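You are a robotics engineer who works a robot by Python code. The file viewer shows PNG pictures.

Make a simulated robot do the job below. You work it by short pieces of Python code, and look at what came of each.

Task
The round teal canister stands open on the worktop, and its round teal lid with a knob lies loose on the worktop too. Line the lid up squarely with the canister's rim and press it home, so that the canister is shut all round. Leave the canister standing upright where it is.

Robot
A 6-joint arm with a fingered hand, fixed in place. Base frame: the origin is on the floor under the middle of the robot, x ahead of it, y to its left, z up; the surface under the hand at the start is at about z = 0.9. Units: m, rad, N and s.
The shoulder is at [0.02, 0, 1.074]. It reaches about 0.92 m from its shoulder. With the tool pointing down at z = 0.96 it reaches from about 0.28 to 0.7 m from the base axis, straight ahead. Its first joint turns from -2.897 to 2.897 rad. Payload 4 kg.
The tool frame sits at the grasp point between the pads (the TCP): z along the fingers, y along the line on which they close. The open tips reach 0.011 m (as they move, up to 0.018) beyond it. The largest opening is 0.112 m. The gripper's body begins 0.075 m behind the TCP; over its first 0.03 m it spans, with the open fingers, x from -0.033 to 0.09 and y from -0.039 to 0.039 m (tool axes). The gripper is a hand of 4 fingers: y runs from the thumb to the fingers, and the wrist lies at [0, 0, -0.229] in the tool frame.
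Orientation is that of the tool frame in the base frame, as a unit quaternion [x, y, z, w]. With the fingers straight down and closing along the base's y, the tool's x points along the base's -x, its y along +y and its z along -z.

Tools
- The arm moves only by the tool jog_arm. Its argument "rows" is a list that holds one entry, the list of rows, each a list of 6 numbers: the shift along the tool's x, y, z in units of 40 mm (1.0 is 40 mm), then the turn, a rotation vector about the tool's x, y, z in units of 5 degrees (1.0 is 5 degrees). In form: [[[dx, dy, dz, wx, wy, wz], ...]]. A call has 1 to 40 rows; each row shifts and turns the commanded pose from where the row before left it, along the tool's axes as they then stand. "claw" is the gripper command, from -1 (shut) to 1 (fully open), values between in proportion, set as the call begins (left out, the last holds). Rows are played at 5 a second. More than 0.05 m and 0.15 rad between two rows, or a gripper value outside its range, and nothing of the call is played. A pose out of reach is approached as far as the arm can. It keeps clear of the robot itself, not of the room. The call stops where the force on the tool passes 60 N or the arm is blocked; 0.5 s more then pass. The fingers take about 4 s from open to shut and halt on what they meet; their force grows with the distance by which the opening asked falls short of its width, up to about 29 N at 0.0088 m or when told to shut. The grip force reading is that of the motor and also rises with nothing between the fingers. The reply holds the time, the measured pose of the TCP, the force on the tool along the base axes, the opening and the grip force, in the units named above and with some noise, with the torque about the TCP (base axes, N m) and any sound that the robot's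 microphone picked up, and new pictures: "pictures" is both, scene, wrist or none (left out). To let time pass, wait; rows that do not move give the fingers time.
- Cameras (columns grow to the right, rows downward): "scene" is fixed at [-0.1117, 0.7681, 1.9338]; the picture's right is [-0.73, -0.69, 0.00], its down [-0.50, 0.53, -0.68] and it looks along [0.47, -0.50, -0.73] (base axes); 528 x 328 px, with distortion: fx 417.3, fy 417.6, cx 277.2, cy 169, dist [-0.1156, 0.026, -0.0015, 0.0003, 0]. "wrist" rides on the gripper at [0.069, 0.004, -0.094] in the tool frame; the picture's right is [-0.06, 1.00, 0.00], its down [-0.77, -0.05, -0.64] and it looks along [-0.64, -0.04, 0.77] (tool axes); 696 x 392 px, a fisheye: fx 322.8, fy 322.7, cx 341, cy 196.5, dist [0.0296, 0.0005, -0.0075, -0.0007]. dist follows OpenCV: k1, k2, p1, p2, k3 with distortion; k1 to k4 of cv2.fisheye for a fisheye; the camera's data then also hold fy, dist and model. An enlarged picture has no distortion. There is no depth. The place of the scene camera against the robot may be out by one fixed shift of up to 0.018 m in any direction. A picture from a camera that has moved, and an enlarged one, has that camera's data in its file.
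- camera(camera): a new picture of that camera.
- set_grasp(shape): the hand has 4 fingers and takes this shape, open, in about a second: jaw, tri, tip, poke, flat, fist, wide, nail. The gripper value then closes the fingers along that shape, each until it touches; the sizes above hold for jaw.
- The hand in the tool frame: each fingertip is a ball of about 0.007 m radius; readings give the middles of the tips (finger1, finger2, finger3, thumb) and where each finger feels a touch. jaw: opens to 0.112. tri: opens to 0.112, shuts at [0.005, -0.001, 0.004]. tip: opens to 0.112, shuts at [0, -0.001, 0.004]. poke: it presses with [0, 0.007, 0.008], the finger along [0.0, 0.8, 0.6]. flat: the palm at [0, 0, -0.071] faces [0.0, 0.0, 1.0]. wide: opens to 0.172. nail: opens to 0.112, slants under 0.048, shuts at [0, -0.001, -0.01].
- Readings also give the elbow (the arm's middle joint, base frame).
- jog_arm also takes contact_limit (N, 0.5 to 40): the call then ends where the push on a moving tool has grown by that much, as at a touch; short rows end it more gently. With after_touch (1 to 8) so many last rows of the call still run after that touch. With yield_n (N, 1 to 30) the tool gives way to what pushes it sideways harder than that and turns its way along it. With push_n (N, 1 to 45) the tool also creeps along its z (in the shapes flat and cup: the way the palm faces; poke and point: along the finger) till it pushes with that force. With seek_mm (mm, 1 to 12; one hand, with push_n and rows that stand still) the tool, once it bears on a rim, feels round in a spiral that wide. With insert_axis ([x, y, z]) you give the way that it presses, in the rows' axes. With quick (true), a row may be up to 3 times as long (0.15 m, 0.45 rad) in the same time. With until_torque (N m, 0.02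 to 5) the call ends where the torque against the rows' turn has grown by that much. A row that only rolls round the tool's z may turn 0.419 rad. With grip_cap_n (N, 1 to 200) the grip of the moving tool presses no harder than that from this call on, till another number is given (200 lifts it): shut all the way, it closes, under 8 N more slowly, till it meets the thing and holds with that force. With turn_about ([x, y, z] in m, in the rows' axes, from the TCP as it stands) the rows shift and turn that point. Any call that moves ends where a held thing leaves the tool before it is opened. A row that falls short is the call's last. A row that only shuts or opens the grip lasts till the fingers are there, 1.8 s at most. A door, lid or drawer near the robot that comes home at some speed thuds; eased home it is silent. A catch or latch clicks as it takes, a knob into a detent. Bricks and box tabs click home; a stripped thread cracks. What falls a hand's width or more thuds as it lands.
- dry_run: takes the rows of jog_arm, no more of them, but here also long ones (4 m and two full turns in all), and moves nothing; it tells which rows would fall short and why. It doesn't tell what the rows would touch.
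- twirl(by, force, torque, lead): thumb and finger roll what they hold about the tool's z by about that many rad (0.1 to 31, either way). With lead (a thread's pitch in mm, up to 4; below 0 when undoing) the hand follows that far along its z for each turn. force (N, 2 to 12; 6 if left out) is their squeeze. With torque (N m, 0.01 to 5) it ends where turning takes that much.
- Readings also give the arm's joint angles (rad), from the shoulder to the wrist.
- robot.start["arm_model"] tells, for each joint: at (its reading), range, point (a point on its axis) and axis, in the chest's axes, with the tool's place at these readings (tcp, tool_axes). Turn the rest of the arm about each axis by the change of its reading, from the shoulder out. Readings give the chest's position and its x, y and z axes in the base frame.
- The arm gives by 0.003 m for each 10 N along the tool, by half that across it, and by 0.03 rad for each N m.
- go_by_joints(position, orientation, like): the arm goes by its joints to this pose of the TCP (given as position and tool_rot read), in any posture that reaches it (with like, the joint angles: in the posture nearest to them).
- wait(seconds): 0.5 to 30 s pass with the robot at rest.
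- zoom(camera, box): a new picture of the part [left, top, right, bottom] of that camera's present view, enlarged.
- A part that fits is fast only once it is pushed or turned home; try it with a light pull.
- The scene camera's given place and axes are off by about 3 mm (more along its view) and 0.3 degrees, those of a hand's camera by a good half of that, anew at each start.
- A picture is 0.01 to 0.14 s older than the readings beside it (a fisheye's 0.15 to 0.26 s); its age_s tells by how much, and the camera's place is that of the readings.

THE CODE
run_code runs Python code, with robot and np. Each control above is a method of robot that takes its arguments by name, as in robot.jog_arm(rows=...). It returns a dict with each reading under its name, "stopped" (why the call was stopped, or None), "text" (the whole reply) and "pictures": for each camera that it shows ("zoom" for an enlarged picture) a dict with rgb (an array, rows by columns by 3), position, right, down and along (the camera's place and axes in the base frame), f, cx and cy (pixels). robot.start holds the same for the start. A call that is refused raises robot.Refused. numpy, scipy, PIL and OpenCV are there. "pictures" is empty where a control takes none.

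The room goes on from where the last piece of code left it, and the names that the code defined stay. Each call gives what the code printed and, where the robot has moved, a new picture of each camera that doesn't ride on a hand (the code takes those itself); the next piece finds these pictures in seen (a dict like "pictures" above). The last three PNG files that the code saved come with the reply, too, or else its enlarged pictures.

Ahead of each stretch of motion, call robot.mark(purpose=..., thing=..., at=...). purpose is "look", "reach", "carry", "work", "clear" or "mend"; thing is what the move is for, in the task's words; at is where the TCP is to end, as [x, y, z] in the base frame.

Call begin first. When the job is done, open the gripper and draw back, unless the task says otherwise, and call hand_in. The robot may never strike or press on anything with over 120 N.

Request:
begin()

```text
The code runs in /workdir/runs/start0.
clock: 0.0
position: [0.1762, 0.3574, 1.1587]
tool_rot: [0.0, 1.0, 0.0, 0.0]
force: [0.3, 0.1, -0.1]
torque: [0.0, -0.01, 0.0]
grip_width: 0.112
grip_force: 0.1
shape: jaw
fingertips: [[0.0192, 0.0621, 0.0051], [0.0004, 0.0623, 0.005], [-0.0194, 0.0615, 0.0054], [0.0, -0.0637, 0.0029]]
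joint angles: [-1.157, 0.145, 0.0, 1.766, -0.003, 1.23, -0.412]
elbow: [0.0585, 0.0849, 1.452]
chest position: [0.0006, 0.0003, 1.0734]
chest axes: [[1.0, 0.0, 0.0], [0.0, 1.0, 0.0], [0.0, 0.0, 1.0]]
at 0 s; pictures: scene
```

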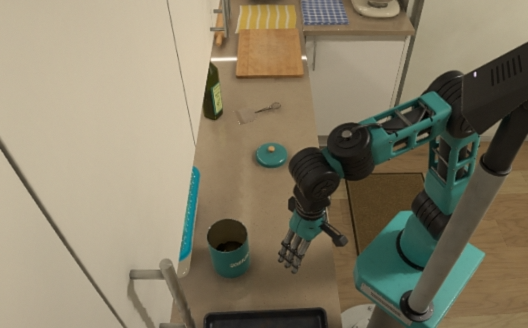

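```python
print(robot.start.keys())
print(robot.start['arm_model'])
from PIL import Image
def save(p,name,s=1):
    im=Image.fromarray(np.asarray(p['rgb']).astype(np.uint8))
    if s!=1: im=im.resize((int(im.width*s),int(im.height*s)),Image.LANCZOS)
    im.save(name)
def info(p): return {k:(v if k!='rgb' else np.asarray(v).shape) for k,v in p.items()}
s0=robot.camera(camera='scene'); print(info(s0['pictures']['scene']))
save(s0['pictures']['scene'],'s0.png',2)
zc=robot.zoom(camera='scene',box=[190,205,270,285])['pictures']['zoom']; print(info(zc)); save(zc,'zc.png')
zl=robot.zoom(camera='scene',box=[241,125,301,185])['pictures']['zoom']; print(info(zl)); save(zl,'zl.png')
```

```text
dict_keys(['stopped', 'text', 'clock', 'position', 'tool_rot', 'force', 'torque', 'grip_width', 'grip_force', 'shape', 'fingertips', 'joint angles', 'elbow', 'chest position', 'chest axes', 'pictures', 'arm_model'])
{'at': [-1.1568, 0.14504, 0.0, 1.7661, -0.00262, 1.23046, -0.4112], 'range': [[-2.86234, 2.86234], [-1.46608, 2.05949], [0.0, 0.0], [0.03491, 2.56563], [-1.46608, 1.46608], [-2.00713, 2.00713], [-3.00197, 3.00197]], 'point': [[0.02, 0.0, -0.1647], [0.02, 0.0, 0.0], [0.0268, 0.0154, 0.1153], [0.0574, 0.0852, 0.379], [0.1473, 0.2898, 0.3394], [0.1765, 0.3569, 0.3135], [0.1765, 0.3569, 0.2435]], 'axis': [[0.0, 0.0, -1.0], [-0.9155, 0.4022, 0.0], [0.0, 0.0, 0.0], [-0.9155, 0.4022, 0.0], [-0.1343, -0.3057, -0.9426], [-0.9166, 0.3999, 0.0009], [-0.0008, 0.0003, -1.0]], 'slides': [False, False, False, False, False, False, False], 'tcp': [0.1764, 0.357, 0.0847], 'tool_axes': [[-1.0, 0.0002, 0.0008], [0.0002, 1.0, 0.0003], [-0.0008, 0.0003, -1.0]]}
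{'position': array([-0.1117,  0.7681,  1.9338]), 'right': array([-0.7269, -0.6867,  0.    ]), 'down': array([-0.5007,  0.53  , -0.6844]), 'along': array([ 0.47  , -0.4975, -0.7291]), 'f': 417.3, 'cx': 277.2, 'cy': 169.0, 'fy': 417.6, 'dist': array([-0.1156,  0.026 , -0.0015,  0.0003,  0.    ]), 'model': 'radial', 'age_s': 0.019, 'rgb': (328, 528, 3)}
{'position': array([-0.1117,  0.7681,  1.9338]), 'right': array([-0.7269, -0.6867,  0.    ]), 'down': array([-0.5007,  0.53  , -0.6844]), 'along': array([ 0.47  , -0.4975, -0.7291]), 'f': 1678.2, 'cx': 456.4, 'cy': -145.1, 'age_s': 0.019, 'rgb': (328, 528, 3)}
{'position': array([-0.1117,  0.7681,  1.9338]), 'right': array([-0.7269, -0.6867,  0.    ]), 'down': array([-0.5007,  0.53  , -0.6844]), 'along': array([ 0.47  , -0.4975, -0.7291]), 'f': 2282.4, 'cx': 297.9, 'cy': 240.9, 'age_s': 0.019, 'rgb': (328, 528, 3)}
at 0 s; pictures: s0.png, zc.png, zl.png
```

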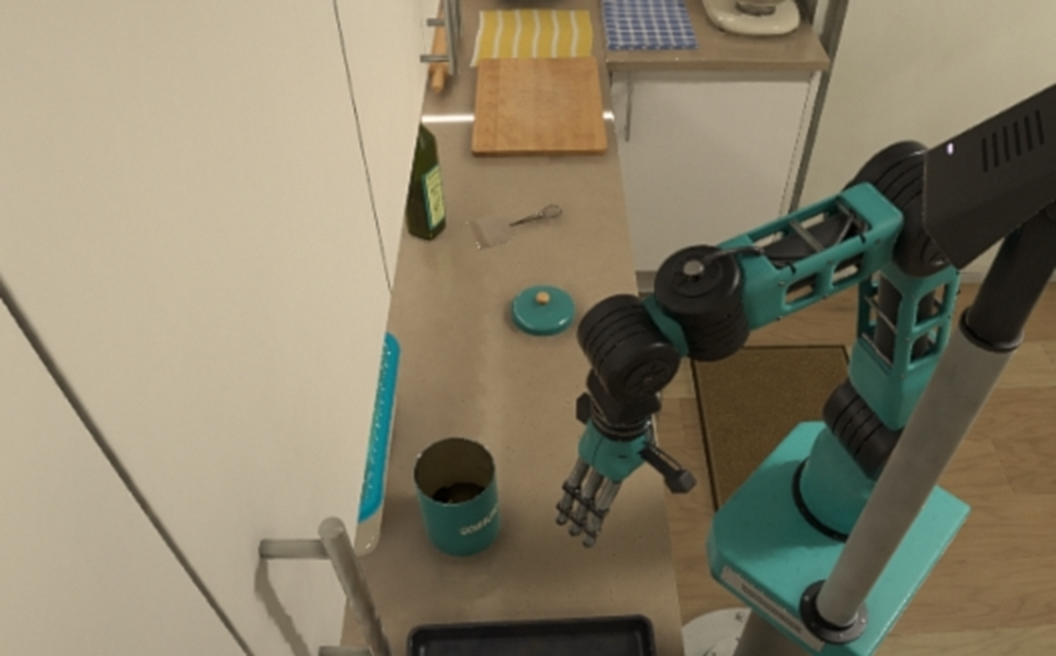

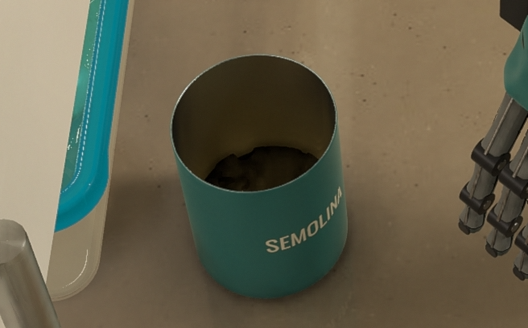

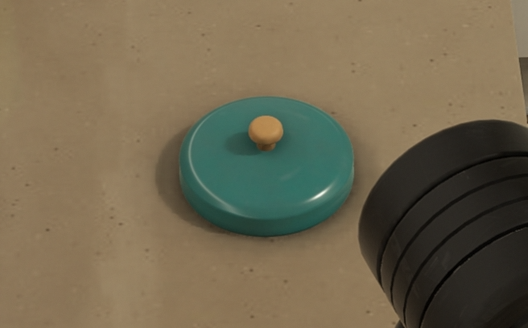

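```python
w0=robot.camera(camera='wrist')['pictures']['wrist']; print(info(w0)); save(w0,'w0.png',2)
zc=robot.zoom(camera='scene',box=[180,215,280,281])['pictures']['zoom']; print(info(zc)); save(zc,'zc.png',2)
zl=robot.zoom(camera='scene',box=[240,135,304,175])['pictures']['zoom']; print(info(zl)); save(zl,'zl.png',2)
```

```text
{'position': array([0.108 , 0.3601, 1.2516]), 'right': array([6.310e-02, 9.981e-01, 5.000e-04]), 'down': array([ 0.7663, -0.0487,  0.6406]), 'along': array([ 0.6394, -0.04  , -0.7679]), 'f': 322.8, 'cx': 341.0, 'cy': 196.5, 'fy': 322.7, 'dist': array([ 0.0296,  0.0005, -0.0075, -0.0007]), 'model': 'fisheye', 'age_s': 0.235, 'rgb': (392, 696, 3)}
{'position': array([-0.1117,  0.7681,  1.9338]), 'right': array([-0.7269, -0.6867,  0.    ]), 'down': array([-0.5007,  0.53  , -0.6844]), 'along': array([ 0.47  , -0.4975, -0.7291]), 'f': 2022.3, 'cx': 496.4, 'cy': -223.3, 'age_s': 0.019, 'rgb': (328, 528, 3)}
{'position': array([-0.1117,  0.7681,  1.9338]), 'right': array([-0.7269, -0.6867,  0.    ]), 'down': array([-0.5007,  0.53  , -0.6844]), 'along': array([ 0.47  , -0.4975, -0.7291]), 'f': 3428.8, 'cx': 306.8, 'cy': 279.0, 'age_s': 0.019, 'rgb': (328, 528, 3)}
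at 0 s; pictures: w0.png, zc.png, zl.png
```

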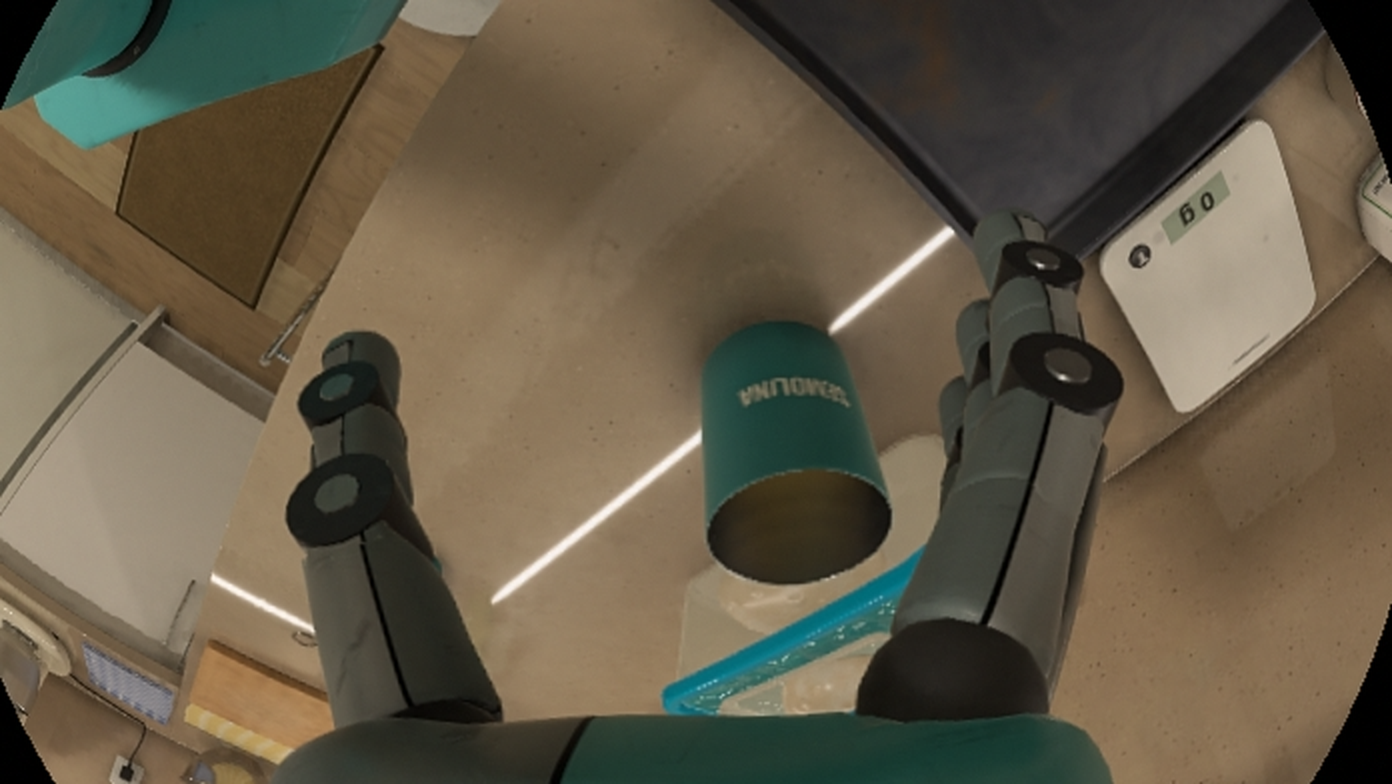

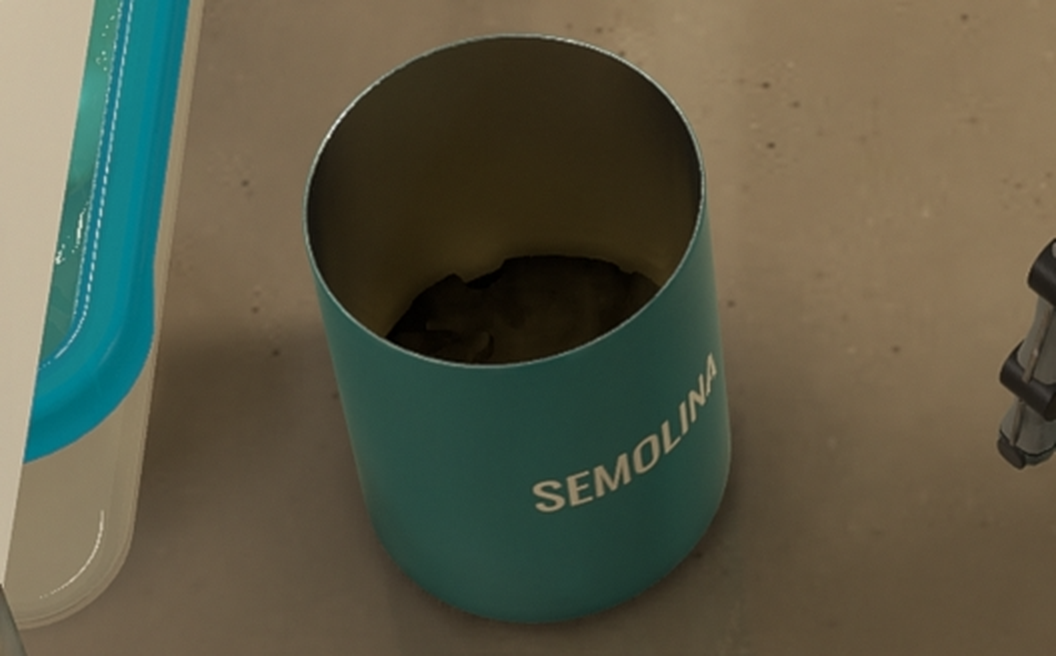

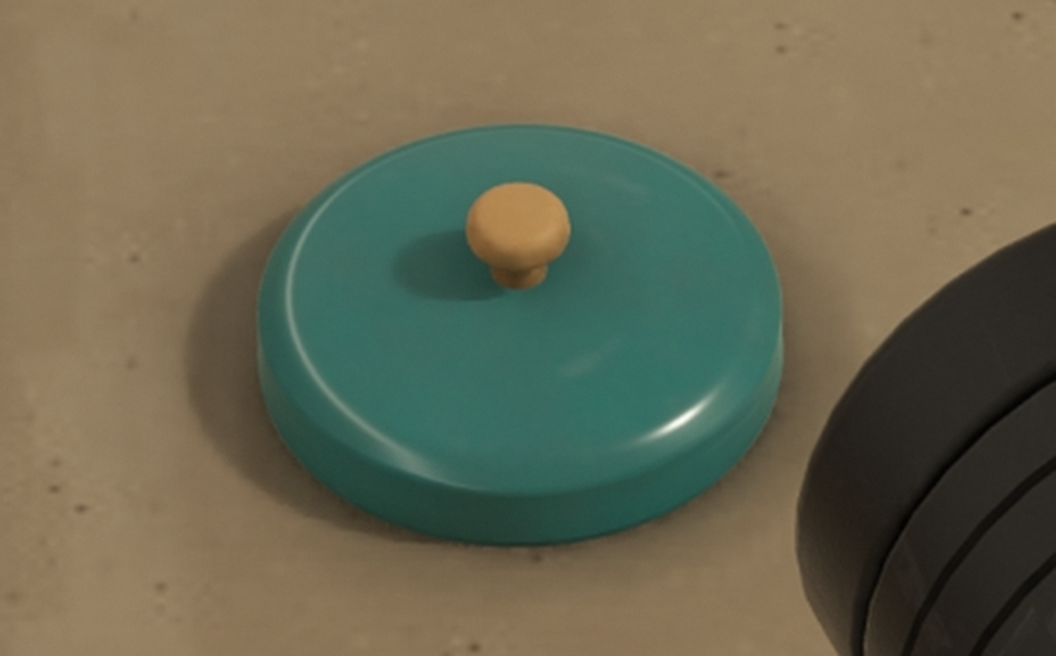

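```python
import cv2
from scipy.spatial.transform import Rotation as Rot
from scipy.optimize import least_squares
def axes(p):
    A=np.array([p['right'],p['down'],p['along']],float)
    U,_,Vt=np.linalg.svd(A); return U@Vt
def proj(p,X):
    X=np.atleast_2d(np.array(X,float)); c=(X-p['position'])@axes(p).T
    m=p.get('model'); fy=p.get('fy',p['f'])
    if m=='fisheye':
        r=np.hypot(c[:,0],c[:,1]); th=np.arctan2(r,c[:,2]); k=p['dist']
        td=th*(1+k[0]*th**2+k[1]*th**4+k[2]*th**6+k[3]*th**8)
        x=c[:,0]/np.maximum(r,1e-9)*td; y=c[:,1]/np.maximum(r,1e-9)*td
    else:
        x=c[:,0]/c[:,2]; y=c[:,1]/c[:,2]
        if m=='radial':
            k1,k2,p1,p2,k3=p['dist']; r2=x*x+y*y; g=1+k1*r2+k2*r2**2+k3*r2**3
            x,y=x*g+2*p1*x*y+p2*(r2+2*x*x), y*g+p1*(r2+2*y*y)+2*p2*x*y
    return np.c_[p['f']*x+p['cx'],fy*y+p['cy']]
def ray(p,uv):
    uv=np.atleast_2d(np.array(uv,float)); fy=p.get('fy',p['f']); m=p.get('model')
    K=np.array([[p['f'],0,p['cx']],[0,fy,p['cy']],[0,0,1]])
    if m=='fisheye': n=cv2.fisheye.undistortPoints(uv[None],K,np.array(p['dist'],float))[0]
    elif m=='radial': n=cv2.undistortPoints(uv[:,None],K,np.array(p['dist'],float))[:,0]
    else: n=np.c_[(uv[:,0]-p['cx'])/p['f'],(uv[:,1]-p['cy'])/fy]
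    d=np.c_[n.reshape(-1,2),np.ones(len(uv))]@axes(p); return d/np.linalg.norm(d,axis=1)[:,None]
def onz(p,uv,z):
    d=ray(p,uv); t=(z-p['position'][2])/d[:,2]; return p['position']+d*t[:,None]
def tri(obs):
    A=np.zeros((3,3));b=np.zeros(3);L=[]
    for p,uv in obs:
        d=ray(p,uv)[0]; M=np.eye(3)-np.outer(d,d); A+=M;b+=M@p['position'];L.append((M,p['position']))
    X=np.linalg.solve(A,b); return X,[np.linalg.norm(M@(X-o)) for M,o in L]
np.set_printoptions(precision=4,suppress=True)
print(tri([(zc,[505/2,200/2]),(w0,[799/2,527/2])]))
print(onz(zl,[[259/2,330/2],[783/2,330/2],[520/2,545/2]],0.905))
print(onz(zl,[[519/2,275/2]],0.925))
wc=robot.zoom(camera='wrist',box=[270,150,530,300])['pictures']['zoom']; print(info(wc)); save(wc,'wc.png',2)
```

```text
(array([0.4083, 0.4091, 1.0195]), [np.float64(0.0009447405765881135), np.float64(0.0009447405765882084)])
[[ 0.6518  0.0695  0.905 ]
 [ 0.5709 -0.0069  0.905 ]
 [ 0.568   0.0767  0.905 ]]
[[0.609  0.0342 0.925 ]]
{'position': array([0.108 , 0.3601, 1.2516]), 'right': array([0.0631, 0.9981, 0.0005]), 'down': array([ 0.7663, -0.0487,  0.6406]), 'along': array([ 0.6394, -0.04  , -0.7679]), 'f': 764.4, 'cx': 176.1, 'cy': 267.5, 'age_s': 0.235, 'rgb': (696, 696, 3)}
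at 0 s; pictures: wc.png
```

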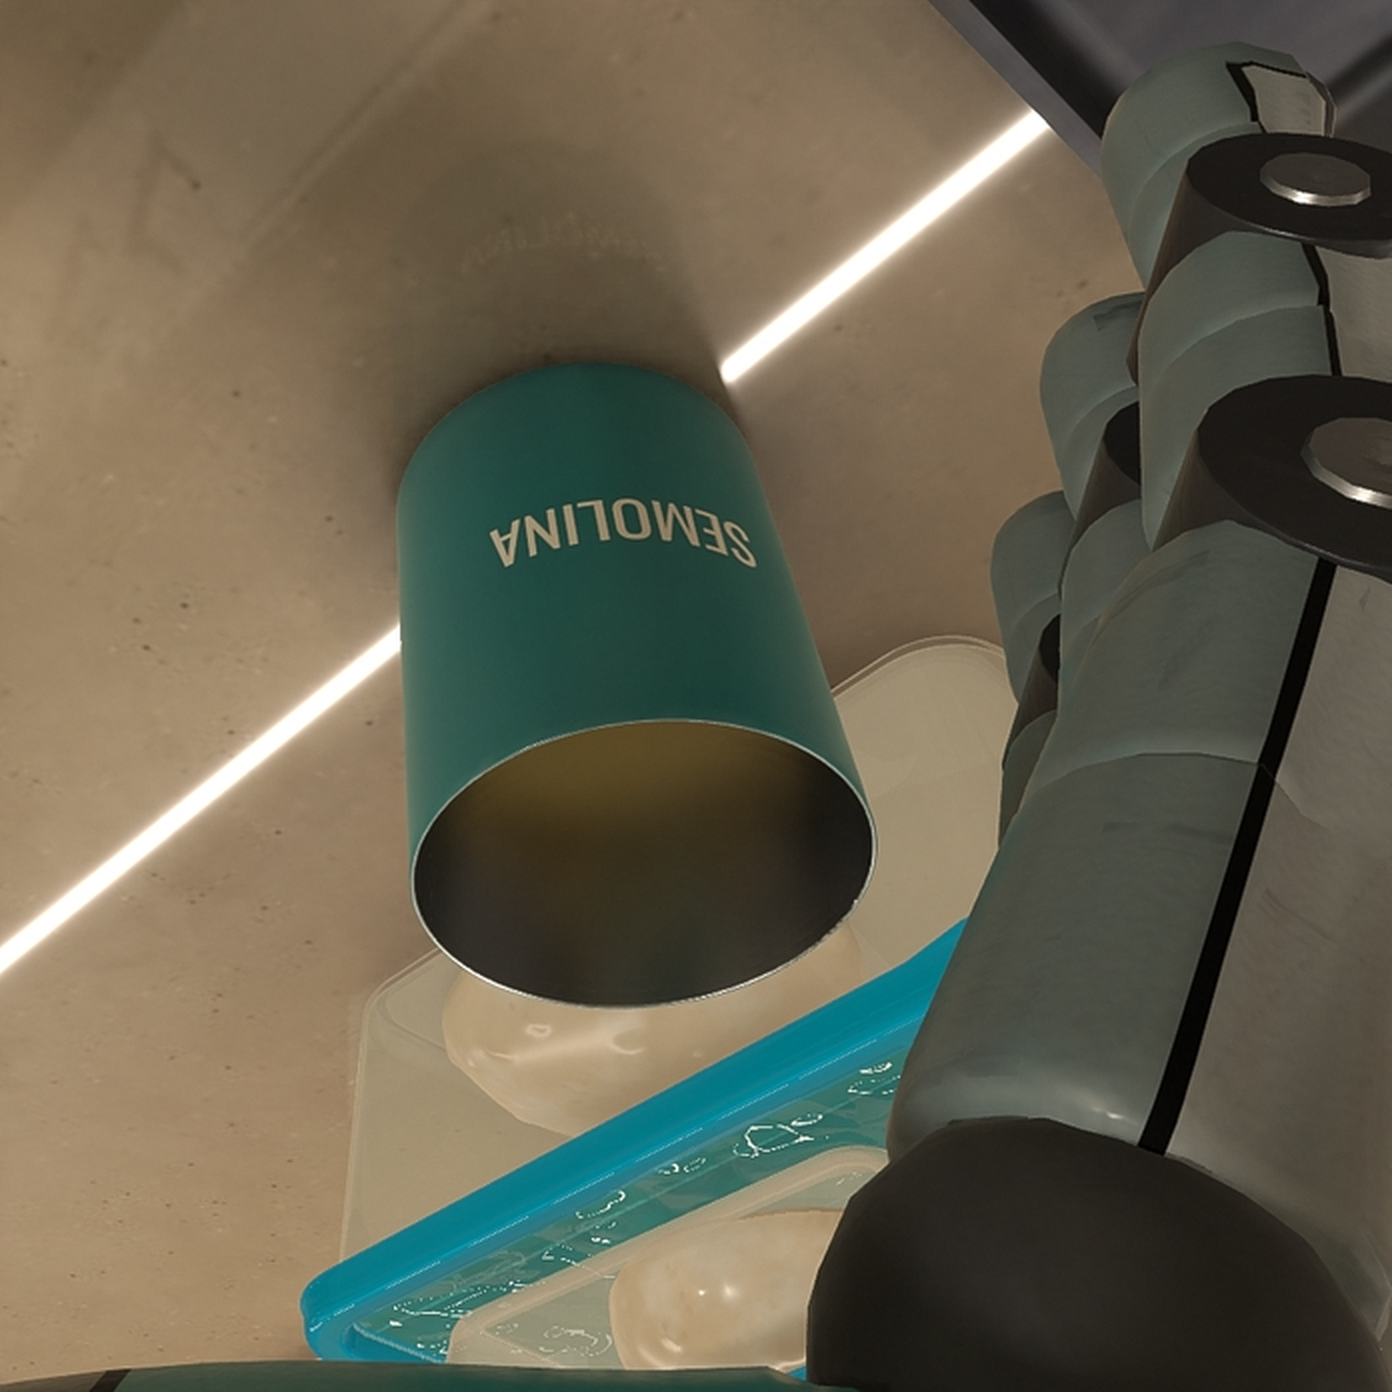

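```python
from scipy.ndimage import map_coordinates, gaussian_filter
def circ(c,r,n=360,a=None):
    if a is None: a=np.linspace(0,2*np.pi,n,endpoint=False)
    return np.c_[c[0]+r*np.cos(a),c[1]+r*np.sin(a),np.full(len(a),c[2])]
def cres(p,uv,c,r):
    P=onz(p,uv,c[2]); return np.hypot(P[:,0]-c[0],P[:,1]-c[1])-r
h=lambda L:(np.array(L,float)+0.5)/2-0.5
wr=h([(412,885),(420,845),(450,800),(520,750),(600,724),(670,718),(750,727),(820,757),(865,805),(877,848),(865,890),(835,928),(780,968),(700,998),(620,1008),(540,999),(470,969),(428,928)])
wb=h([(405,472),(430,433),(470,398),(520,373),(590,361),(650,370),(700,391),(735,425)])
sr=h([(304,215),(315,160),(350,107),(420,57),(520,34),(600,48),(670,98),(705,180),(690,250),(640,313),(570,353),(480,367),(400,349),(335,298)])
sb=h([(385,560),(420,593),(470,616),(540,624),(600,611),(660,580),(710,523)])
def overlay(p,curves,name,s=2):
    im=cv2.resize(np.ascontiguousarray(np.asarray(p['rgb']).astype(np.uint8)),None,fx=s,fy=s,interpolation=cv2.INTER_CUBIC)
    for C in curves:
        for u in (proj(p,C)+0.5)*s-0.5:
            if np.all(np.abs(u)<1e4): cv2.circle(im,(int(round(u[0])),int(round(u[1]))),1,(255,0,0),-1)
    Image.fromarray(im).save(name)
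for nm,p,a,b in(('wrist',wc,wr,wb),('scene',zc,sr,sb)):
    f=lambda x:np.r_[cres(p,a,[x[0],x[1],x[2]],x[3]),cres(p,b,[x[0],x[1],0.9],x[3])]
    o=least_squares(f,[0.41,0.41,1.02,0.055]); print(nm,o.x,np.std(o.fun))
f=lambda x:np.r_[cres(wc,wr,x[:3],x[3]),cres(wc,wb,[x[0],x[1],x[4]],x[3]),cres(zc,sr,x[:3],x[3]),cres(zc,sb,[x[0],x[1],x[4]],x[3])]
o=least_squares(f,[0.41,0.41,1.02,0.055,0.9]); print(o.x,np.std(o.fun))
lb=h([(265,395),(290,448),(340,496),(420,532),(520,545),(600,535),(680,505),(750,448),(776,395)])
for z in (0.89,0.9,0.91):
    o=least_squares(lambda x:cres(zl,lb,[x[0],x[1],z],x[2]),[0.6,0.03,0.055]); print(z,o.x,np.std(o.fun))
```

```text
wrist [0.3953 0.4082 1.0332 0.0523] 0.00023953474331132727
scene [0.4021 0.4133 1.0343 0.0528] 0.00041016033044468086
[0.4069 0.4095 1.0248 0.0539 0.8873] 0.0010615219879213575
0.89 [0.6168 0.0262 0.0559] 0.00015830617383842427
0.9 [0.6098 0.0333 0.0554] 0.0001567895406343804
0.91 [0.6028 0.0404 0.0549] 0.00015527290743030286
at 0 s; pictures: none, as the robot has not moved
```

```python
Lc=np.array([0.6098,0.0333])
def z_on_axis(p,uv,c):
    d=ray(p,uv)[0]; o=p['position']; t=((c-o[:2])@d[:2])/(d[:2]@d[:2]); return o+t*d
for nm,uv in dict(headmid=(519,228),neckbase=(519,270),topface=(519,215)).items(): print(nm,z_on_axis(zl,h([uv]),Lc))
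overlay(zl,[circ([*Lc,0.9],0.0554,120),circ([*Lc,0.916],0.0554,120),circ([*Lc,0.921],0.049,120),circ([*Lc,0.937],0.0106,40)],'o.png')
last=robot.start
R0=Rot.from_quat([0,1,0,0])
def show(r):
    print({k:r.get(k) for k in ('stopped','clock','position','tool_rot','force','torque','grip_width','grip_force')})
def rows_from(points,p0,Ra=R0,rots=None):
    rows=[];p=np.array(p0,float);R=Ra
    for i,q in enumerate(points):
        Rn=R if rots is None else rots[i]
        d=R.inv().apply(np.array(q)-p)/0.04; w=np.degrees((R.inv()*Rn).as_rotvec())/5
        rows.append([float(v) for v in (*d,*w)]);p=np.array(q);R=Rn
    return rows
def bez(ctrl,n):
    ctrl=np.array(ctrl,float); from math import comb
    t=np.linspace(0,1,400); m=len(ctrl)-1
    P=sum(comb(m,i)*((1-t)**(m-i)*t**i)[:,None]*ctrl[i] for i in range(m+1))
    s=np.r_[0,np.cumsum(np.linalg.norm(np.diff(P,axis=0),axis=1))]
    u=(1-np.cos(np.pi*np.arange(1,n+1)/n))/2
    return np.c_[[np.interp(u*s[-1],s,P[:,k]) for k in range(3)]].T,u
p0=np.array(last['position']); P1=np.array([0.565,0.05,1.04])
pts,u=bez([p0,[0.42,0.13,1.15],P1],19)
rows=rows_from(pts,p0); print(np.abs(np.array(rows)).max(), np.linalg.norm(np.array(rows)[:,:3],axis=1).max()*0.04)
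print(robot.dry_run(rows=[rows])['text'])
print(robot.dry_run(rows=[rows_from([P1,[0.61,0.033,0.935],[0.6,0.05,1.05],[0.4,0.41,1.09],[0.4,0.41,1.04]],p0)])['text'])
```

```text
headmid [0.6098 0.0333 0.9377]
neckbase [0.6099 0.0334 0.9254]
topface [0.6098 0.0333 0.9415]
0.811451108544653 0.04269545060192992
every row is in reach
fingertips at the last pose, as now bent (base frame): [[0.546, 0.112, 1.035], [0.565, 0.112, 1.035], [0.584, 0.112, 1.035], [0.565, -0.014, 1.037]]
every row is in reach
fingertips at the last pose, as now bent (base frame): [[0.381, 0.472, 1.035], [0.4, 0.472, 1.035], [0.419, 0.472, 1.035], [0.4, 0.346, 1.037]]
at 0 s; pictures: scene, o.png
```

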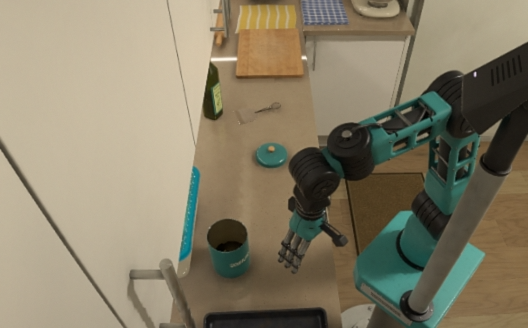

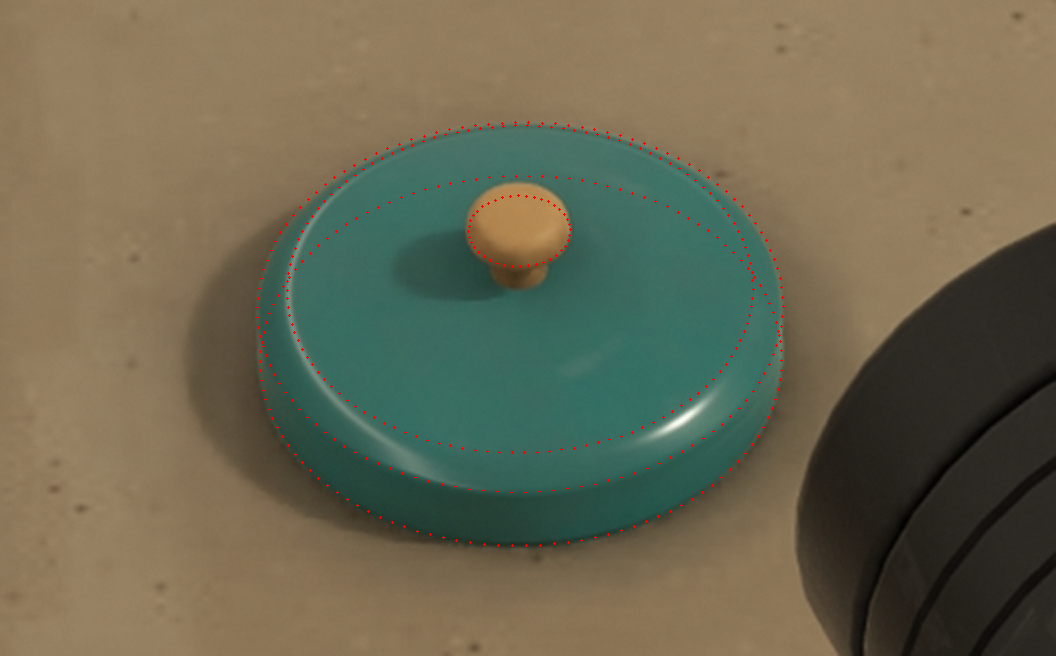

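```python
robot.mark(purpose='reach',thing='round teal lid with a knob',at=[0.606,0.031,0.938])
P1=np.array([0.575,0.045,1.02])
pts,u=bez([p0,[0.46,0.11,1.15],P1],19)
last=robot.jog_arm(rows=[rows_from(pts,p0)],claw=0.1,pictures='wrist'); show(last); print(last['fingertips'])
w1=robot.camera(camera='wrist')['pictures']['wrist']; print(info(w1)); save(w1,'w1.png',2)
r1=last
```

```text
{'stopped': None, 'clock': 4.2, 'position': [0.5752, 0.0449, 1.0205], 'tool_rot': [0.0, 1.0, 0.0, 0.0], 'force': [0.0, 0.4, 0.7], 'torque': [-0.05, 0.01, 0.0], 'grip_width': 0.0615, 'grip_force': 0.0}
[[0.0188, 0.0371, 0.0038], [-0.0003, 0.0368, 0.0047], [-0.0191, 0.0382, 0.0041], [-0.0004, -0.0382, 0.003]]
{'position': array([0.5052, 0.0479, 1.1141]), 'right': array([0.0635, 0.998 , 0.0001]), 'down': array([ 0.7661, -0.0488,  0.641 ]), 'along': array([ 0.6397, -0.0406, -0.7675]), 'f': 322.8, 'cx': 341.0, 'cy': 196.5, 'fy': 322.7, 'dist': array([ 0.0296,  0.0005, -0.0075, -0.0007]), 'model': 'fisheye', 'age_s': 0.24, 'rgb': (392, 696, 3)}
at 4 s; pictures: scene, w1.png
```

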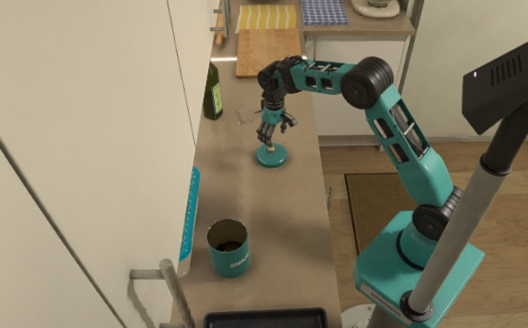

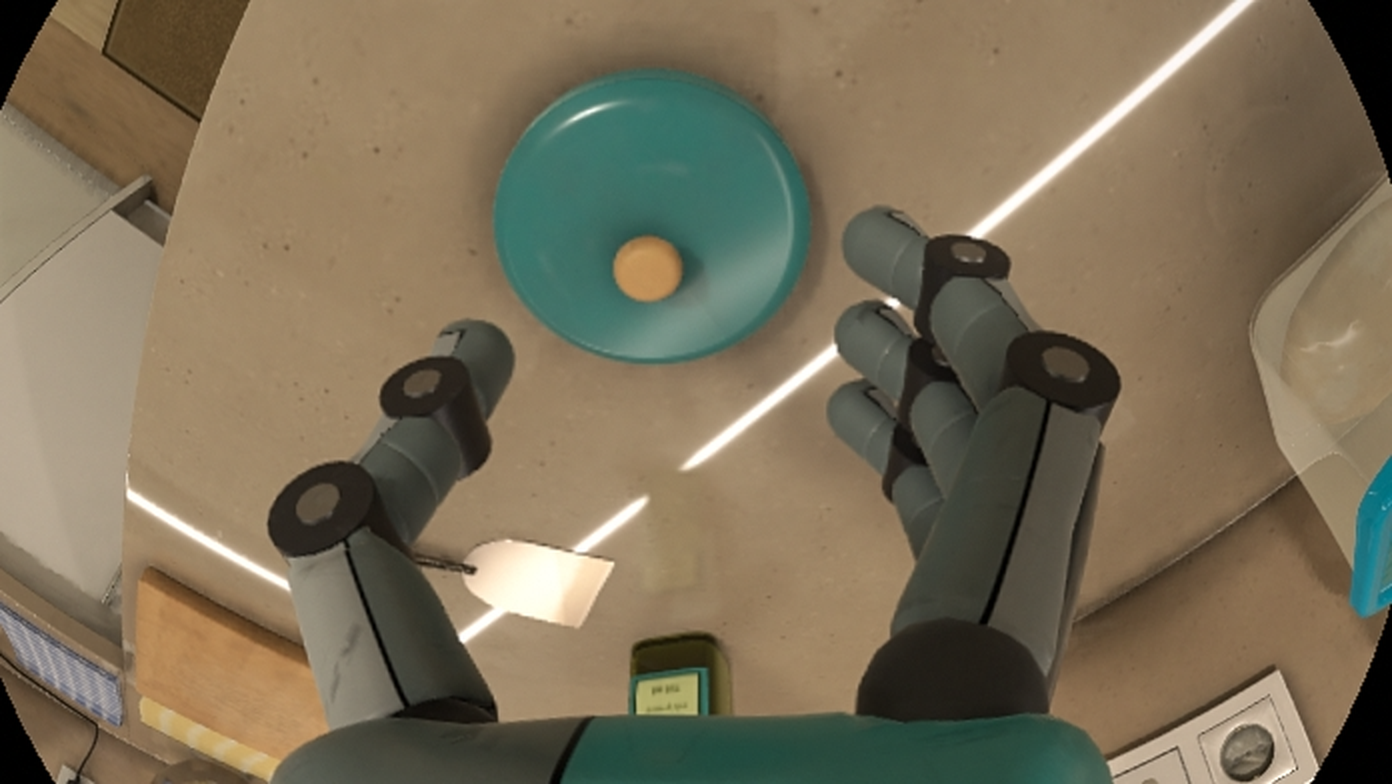

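```python
wl=robot.zoom(camera='wrist',box=[235,20,415,200])['pictures']['zoom']; print(info(wl)); save(wl,'wl.png',2)
zh=robot.zoom(camera='scene',box=[225,105,315,170])['pictures']['zoom']; print(info(zh))
def tips(r): return np.array(r['position'])+Rot.from_quat(r['tool_rot']).apply(r['fingertips'])
overlay(zh,[tips(r1)]+[circ(t,0.007,16) for t in tips(r1)],'zh.png',3)
print('LED end',tri([(w0,h([(493,601)])),(w1,h([(684,468)]))]))
print('knob',tri([(zl,h([(519,228)])),(w1,h([(648,268)]))]))
```

```text
{'position': array([0.5052, 0.0479, 1.1141]), 'right': array([0.0635, 0.998 , 0.0001]), 'down': array([ 0.7661, -0.0488,  0.641 ]), 'along': array([ 0.6397, -0.0406, -0.7675]), 'f': 1092.4, 'cx': 412.5, 'cy': 683.7, 'age_s': 0.24, 'rgb': (696, 696, 3)}
{'position': array([-0.1117,  0.7681,  1.9338]), 'right': array([-0.7269, -0.6867,  0.    ]), 'down': array([-0.5007,  0.53  , -0.6844]), 'along': array([ 0.47  , -0.4975, -0.7291]), 'f': 2101.2, 'cx': 300.5, 'cy': 323.2, 'age_s': 0.024, 'rgb': (328, 528, 3)}
LED end (array([0.8877, 0.029 , 0.7586]), [np.float64(0.007273369027516785), np.float64(0.007273369027516788)])
knob (array([0.6069, 0.0317, 0.9351]), [np.float64(0.004045012117647654), np.float64(0.004045012117647593)])
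at 4 s; pictures: wl.png, zh.png
```

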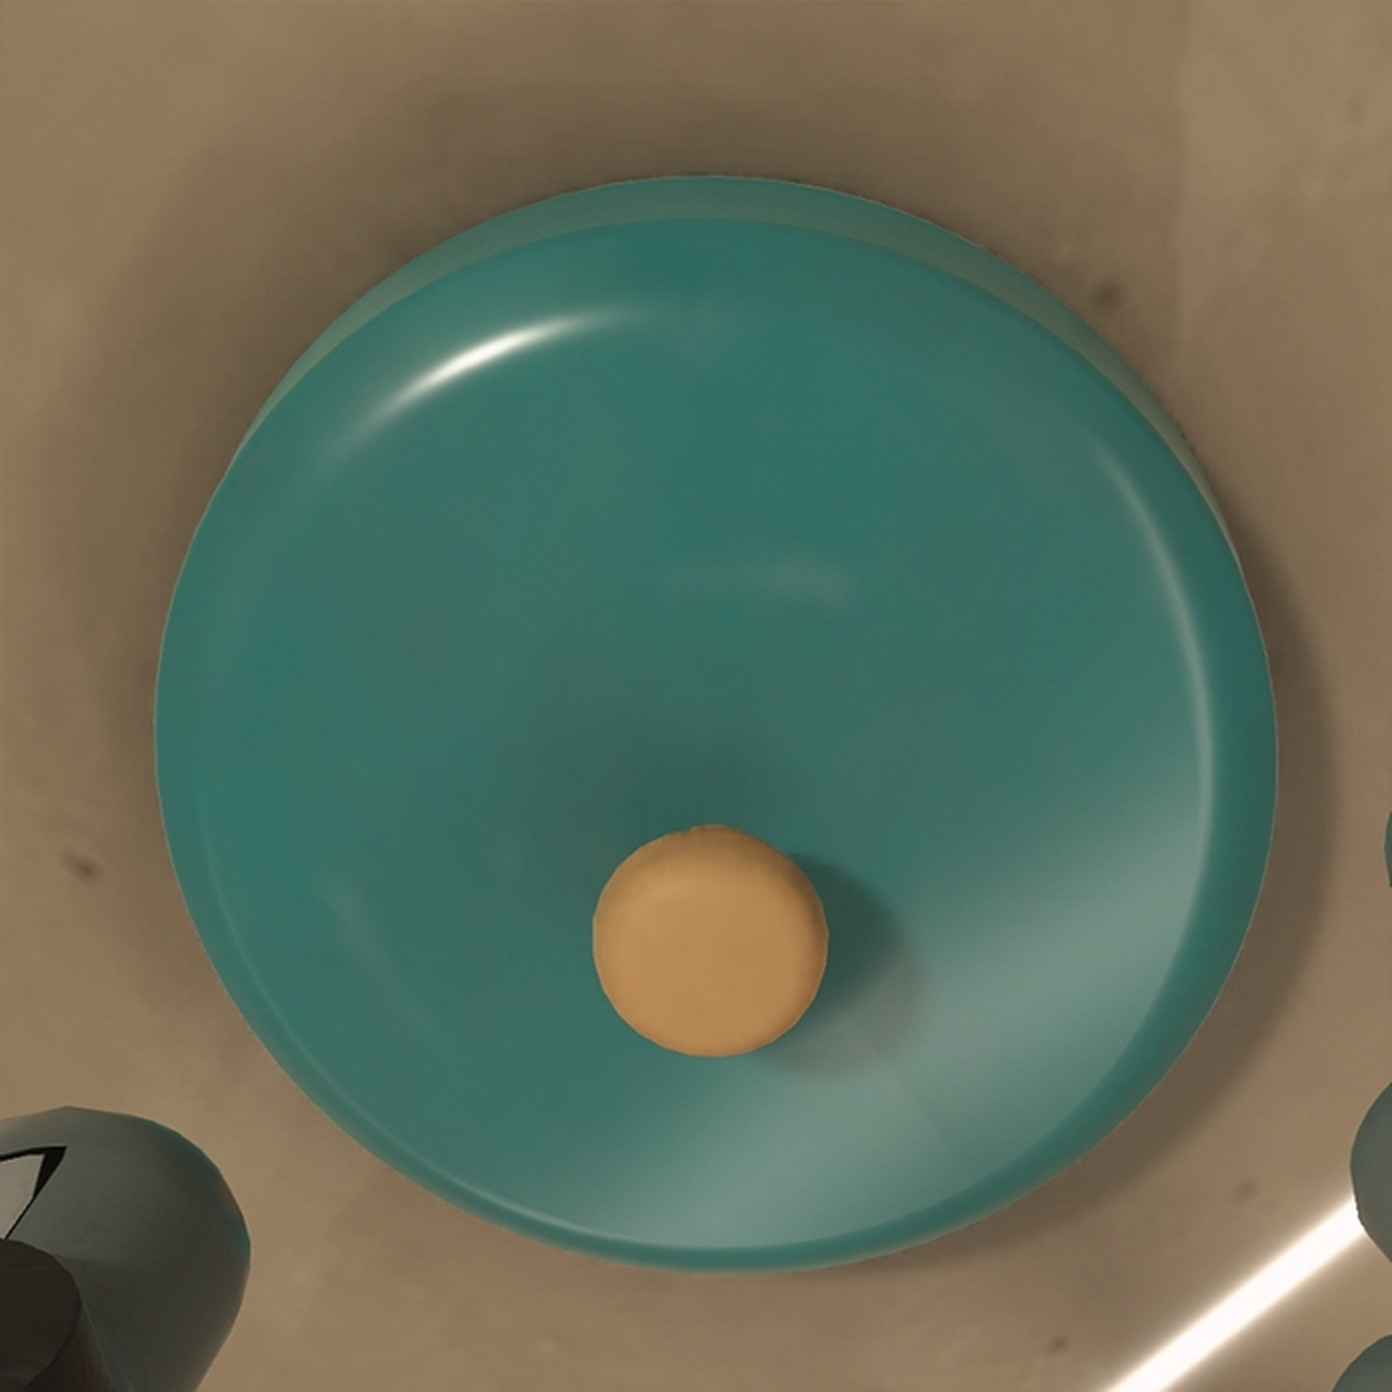

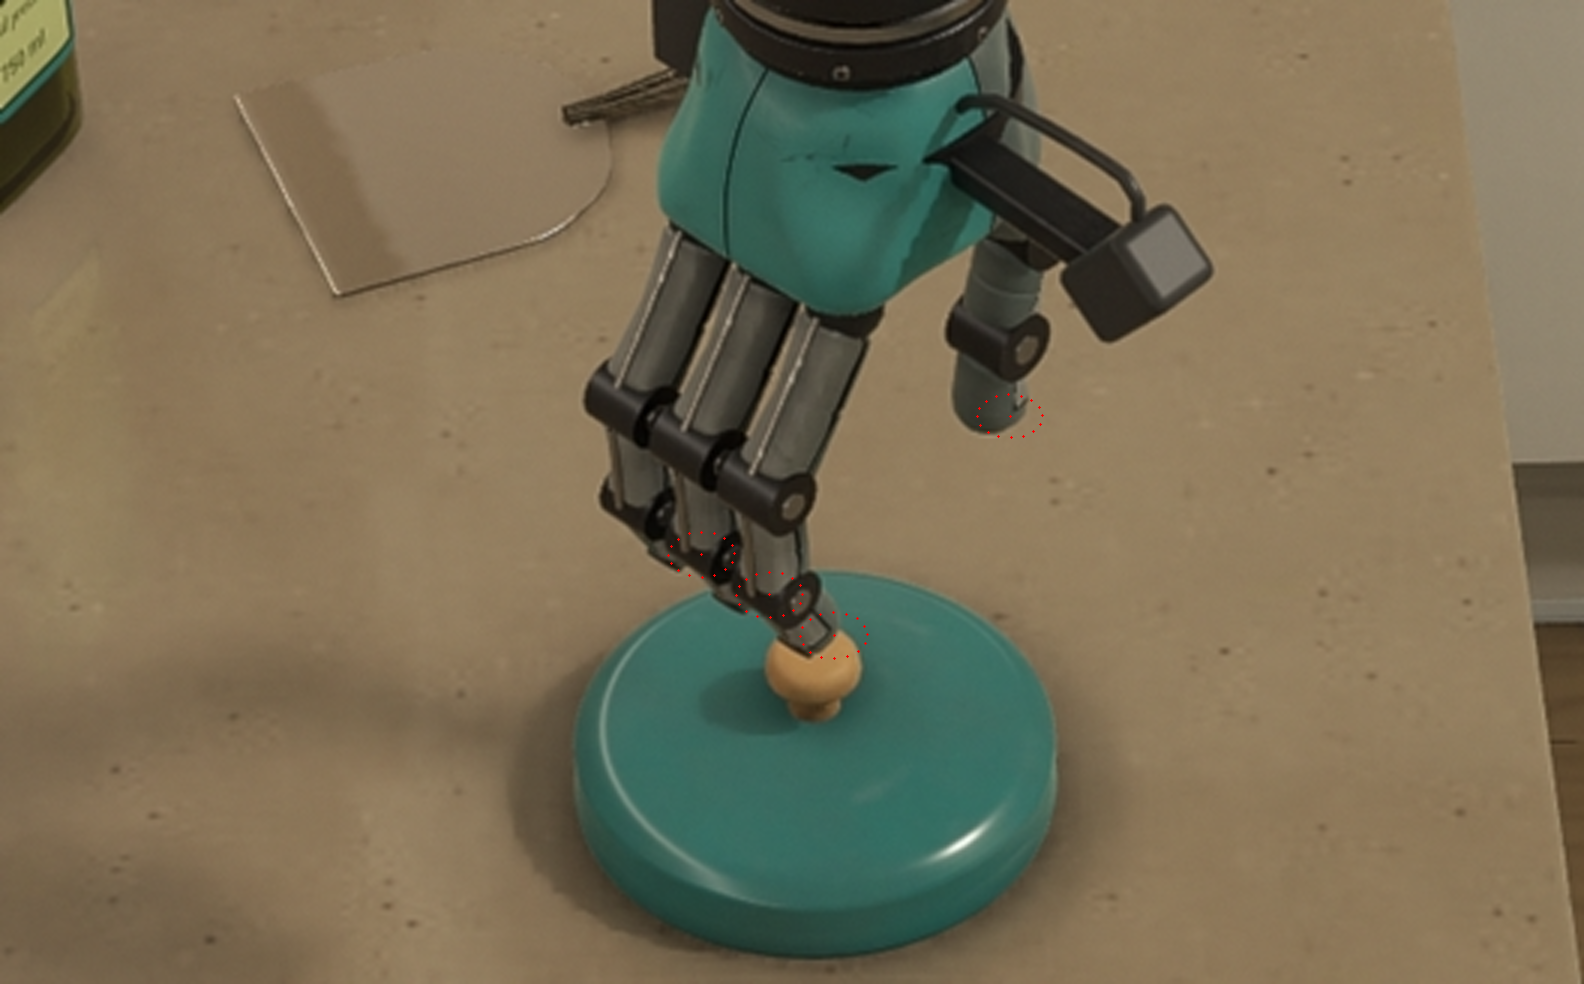

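```python
def plane(p,uv):
    d=ray(p,uv); n=np.linalg.svd(d)[2][-1]; return n,n@p['position']
S0=s0['pictures']['scene']
def line(pl):
    N=np.array([a for a,b in pl]); D=np.array([b for a,b in pl]); dirn=np.linalg.svd(N)[2][-1]
    X=np.linalg.lstsq(np.vstack([N,dirn]),np.r_[D,dirn@np.array([0.4,0.4,0.4])],rcond=None)[0]; return X,dirn
print('side strip',line([plane(S0,h([(425,119),(470,118),(610,116)])),plane(w0,h([(212,578),(313,628)])),plane(w1,h([(128,493),(288,585)]))]))
print('back strip',line([plane(w0,h([(493,601),(700,436),(832,330),(952,230)])),plane(w1,h([(462,638),(645,500),(684,468),(835,350),(975,235),(1243,0)]))]))
def edge_refine(p,C,cen,wid=6,feat=None):
    img=np.asarray(p['rgb']).astype(float); F=gaussian_filter(feat(img),0.8)
    U=proj(p,C); c=proj(p,cen)[0]; out=[]
    for u in U:
        n=(u-c)/np.linalg.norm(u-c); t=np.arange(-wid,wid+.01,0.25); Q=u+t[:,None]*n
        v=map_coordinates(F,[Q[:,1],Q[:,0]],order=3); g=np.abs(np.gradient(v)); out.append(Q[np.argmax(g)])
    return np.array(out)
wlb=h([(262,413),(330,325),(420,253),(520,205),(620,181),(720,175),(830,187),(930,218),(1030,275),(1120,352),(1190,447)])
wlt=h([(175,585),(155,720),(170,860),(225,995),(330,1120),(450,1205),(600,1261),(730,1274),(880,1253),(1020,1192),(1140,1095),(1230,965),(1277,780),(1262,635),(700,218),(500,252),(900,250),(1060,342),(340,348)])
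wk=h([(710.5,941)])
wt=[(w1,r1,0,h([(882,245)])),(w1,r1,1,h([(868,334)])),(w1,r1,2,h([(858,412)])),(w1,r1,3,h([(476,358)]))]
def adjS(p,x):
    q=dict(p); R=Rot.from_rotvec(x[3:6]); q['position']=p['position']+x[:3]
    for k in('right','down','along'): q[k]=R.apply(p[k])
    return q
def fixW(p,r):
    q=dict(p); return q
def F(x):
    s=x[:6];w=x[6:12];zt=x[12];cx,cy,cz,cr=x[13:17];lx,ly,lr,lh,kh=x[17:22]
    S=lambda p:adjS(p,s);W=lambda p:adjS(p,w)
    W0=lambda p:adjS(p,w+np.r_[x[22:25],0,0,0]);W1=lambda p:adjS(p,w+np.r_[x[25:28],0,0,0])
    r=[s[:3]/0.008,s[3:]/0.005,w[:3]/0.0017,w[3:]/0.003,x[22:28]/0.0005,[(zt-0.9)/0.01],
     cres(W0(wc),wr,[cx,cy,cz],cr)/0.0004,cres(W0(wc),wb,[cx,cy,zt],cr)/0.001,cres(S(zc),sr,[cx,cy,cz],cr)/0.0005,cres(S(zc),sb,[cx,cy,zt],cr)/0.0015,
     cres(S(zl),lb,[lx,ly,zt],lr)/0.0004,cres(W1(wl),wlb,[lx,ly,zt],lr)/0.0003,cres(W1(wl),wlt,[lx,ly,zt+lh],lr)/0.0003,
     cres(S(zl),h([(258,315),(783,315),(520,492)]),[lx,ly,zt+lh],lr)/0.0004,
     (proj(S(zl),[lx,ly,zt+kh])-h([(519,226)])).ravel()/1.5,(proj(W1(wl),[lx,ly,zt+kh])-wk).ravel()/2,
     (proj(S(zh),tips(r1)[3])-(np.array([989,398])+.5)/3+.5).ravel()/1.5]
    for p,rr,i,uv in wt: r.append((proj(W1(p),tips(rr)[i])-uv).ravel()/3)
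    return np.concatenate(r)
x0=np.r_[np.zeros(12),0.9,0.4,0.41,1.03,0.053,0.606,0.03,0.055,0.016,0.038,np.zeros(6)]
o=least_squares(F,x0,x_scale=0.001); sd=np.sqrt(np.diag(np.linalg.inv(o.jac.T@o.jac)))
for nm,sl in dict(scene=slice(0,6),wrist=slice(6,12),table=slice(12,13),can=slice(13,17),lid=slice(17,22)).items(): print(nm,o.x[sl],sd[sl])
print(o.cost,len(o.fun),o.fun[-14:])
X=o.x
```

```text
side strip (array([ 1.6056, -1.0594,  0.3765]), array([-0.7694, -0.6365,  0.0542]))
back strip (array([0.6799, 0.6555, 0.3231]), array([-0.6811,  0.7304, -0.0519]))
scene [-0.0008 -0.0031 -0.0058 -0.0005  0.002  -0.0003] [0.0029 0.0029 0.0042 0.003  0.0032 0.0022]
wrist [0.0004 0.0024 0.0011 0.002  0.0016 0.0013] [0.0008 0.0007 0.001  0.002  0.0017 0.0028]
table [0.8994] [0.0012]
can [0.396  0.4116 1.0333 0.0524] [0.0013 0.0011 0.0011 0.0002]
lid [0.6021 0.0341 0.0548 0.0161 0.0384] [0.0008 0.0006 0.0002 0.0004 0.0006]
22.026994320738595 122 [ 0.0608 -0.0114 -0.4483 -0.045  -0.1631 -0.7862 -0.1563  0.0615 -0.0754
 -0.2247  1.0454 -0.5997  0.5363  0.101 ]
at 4 s; pictures: none, as the robot has not moved
```

```python
cmd=P1.copy()
P2=np.array([0.6021,0.0345,0.944])
pts,u=bez([cmd,[0.6021,0.0345,0.985],P2],8)
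last=robot.jog_arm(rows=[rows_from(pts,cmd)],claw=-0.28); show(last); print(last['fingertips']); cmd=P2.copy()
r2=last
w2=robot.camera(camera='wrist')['pictures']['wrist']; print(info(w2))
zt=X[12];lx,ly,lr,lh,kh=X[17:22]
lidc=[circ([lx,ly,zt],lr,120),circ([lx,ly,zt+lh],lr,120),circ([lx,ly,zt+kh],0.0105,40),np.array([[lx,ly,zt+kh]])]
overlay(adjS(w2,X[6:12]),lidc+[tips(r2)],'w2.png')
z2=robot.zoom(camera='scene',box=[235,125,307,172])['pictures']['zoom']
overlay(adjS(z2,X[:6]),lidc+[tips(r2)],'z2.png')
```

```text
{'stopped': None, 'clock': 6.2, 'position': [0.601, 0.033, 0.9435], 'tool_rot': [0.0, 1.0, 0.0, -0.001], 'force': [-0.1, -0.3, -0.1], 'torque': [0.01, -0.03, 0.0], 'grip_width': 0.0403, 'grip_force': 0.0}
[[0.0188, 0.0271, 0.0047], [-0.0001, 0.0268, 0.0032], [-0.0186, 0.0268, 0.0041], [0.0004, -0.0274, 0.0028]]
{'position': array([0.5319, 0.0366, 1.037 ]), 'right': array([ 0.0623,  0.9981, -0.0004]), 'down': array([ 0.7659, -0.0476,  0.6412]), 'along': array([ 0.6399, -0.0402, -0.7674]), 'f': 322.8, 'cx': 341.0, 'cy': 196.5, 'fy': 322.7, 'dist': array([ 0.0296,  0.0005, -0.0075, -0.0007]), 'model': 'fisheye', 'age_s': 0.252, 'rgb': (392, 696, 3)}
at 6 s; pictures: scene, w2.png, z2.png
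```

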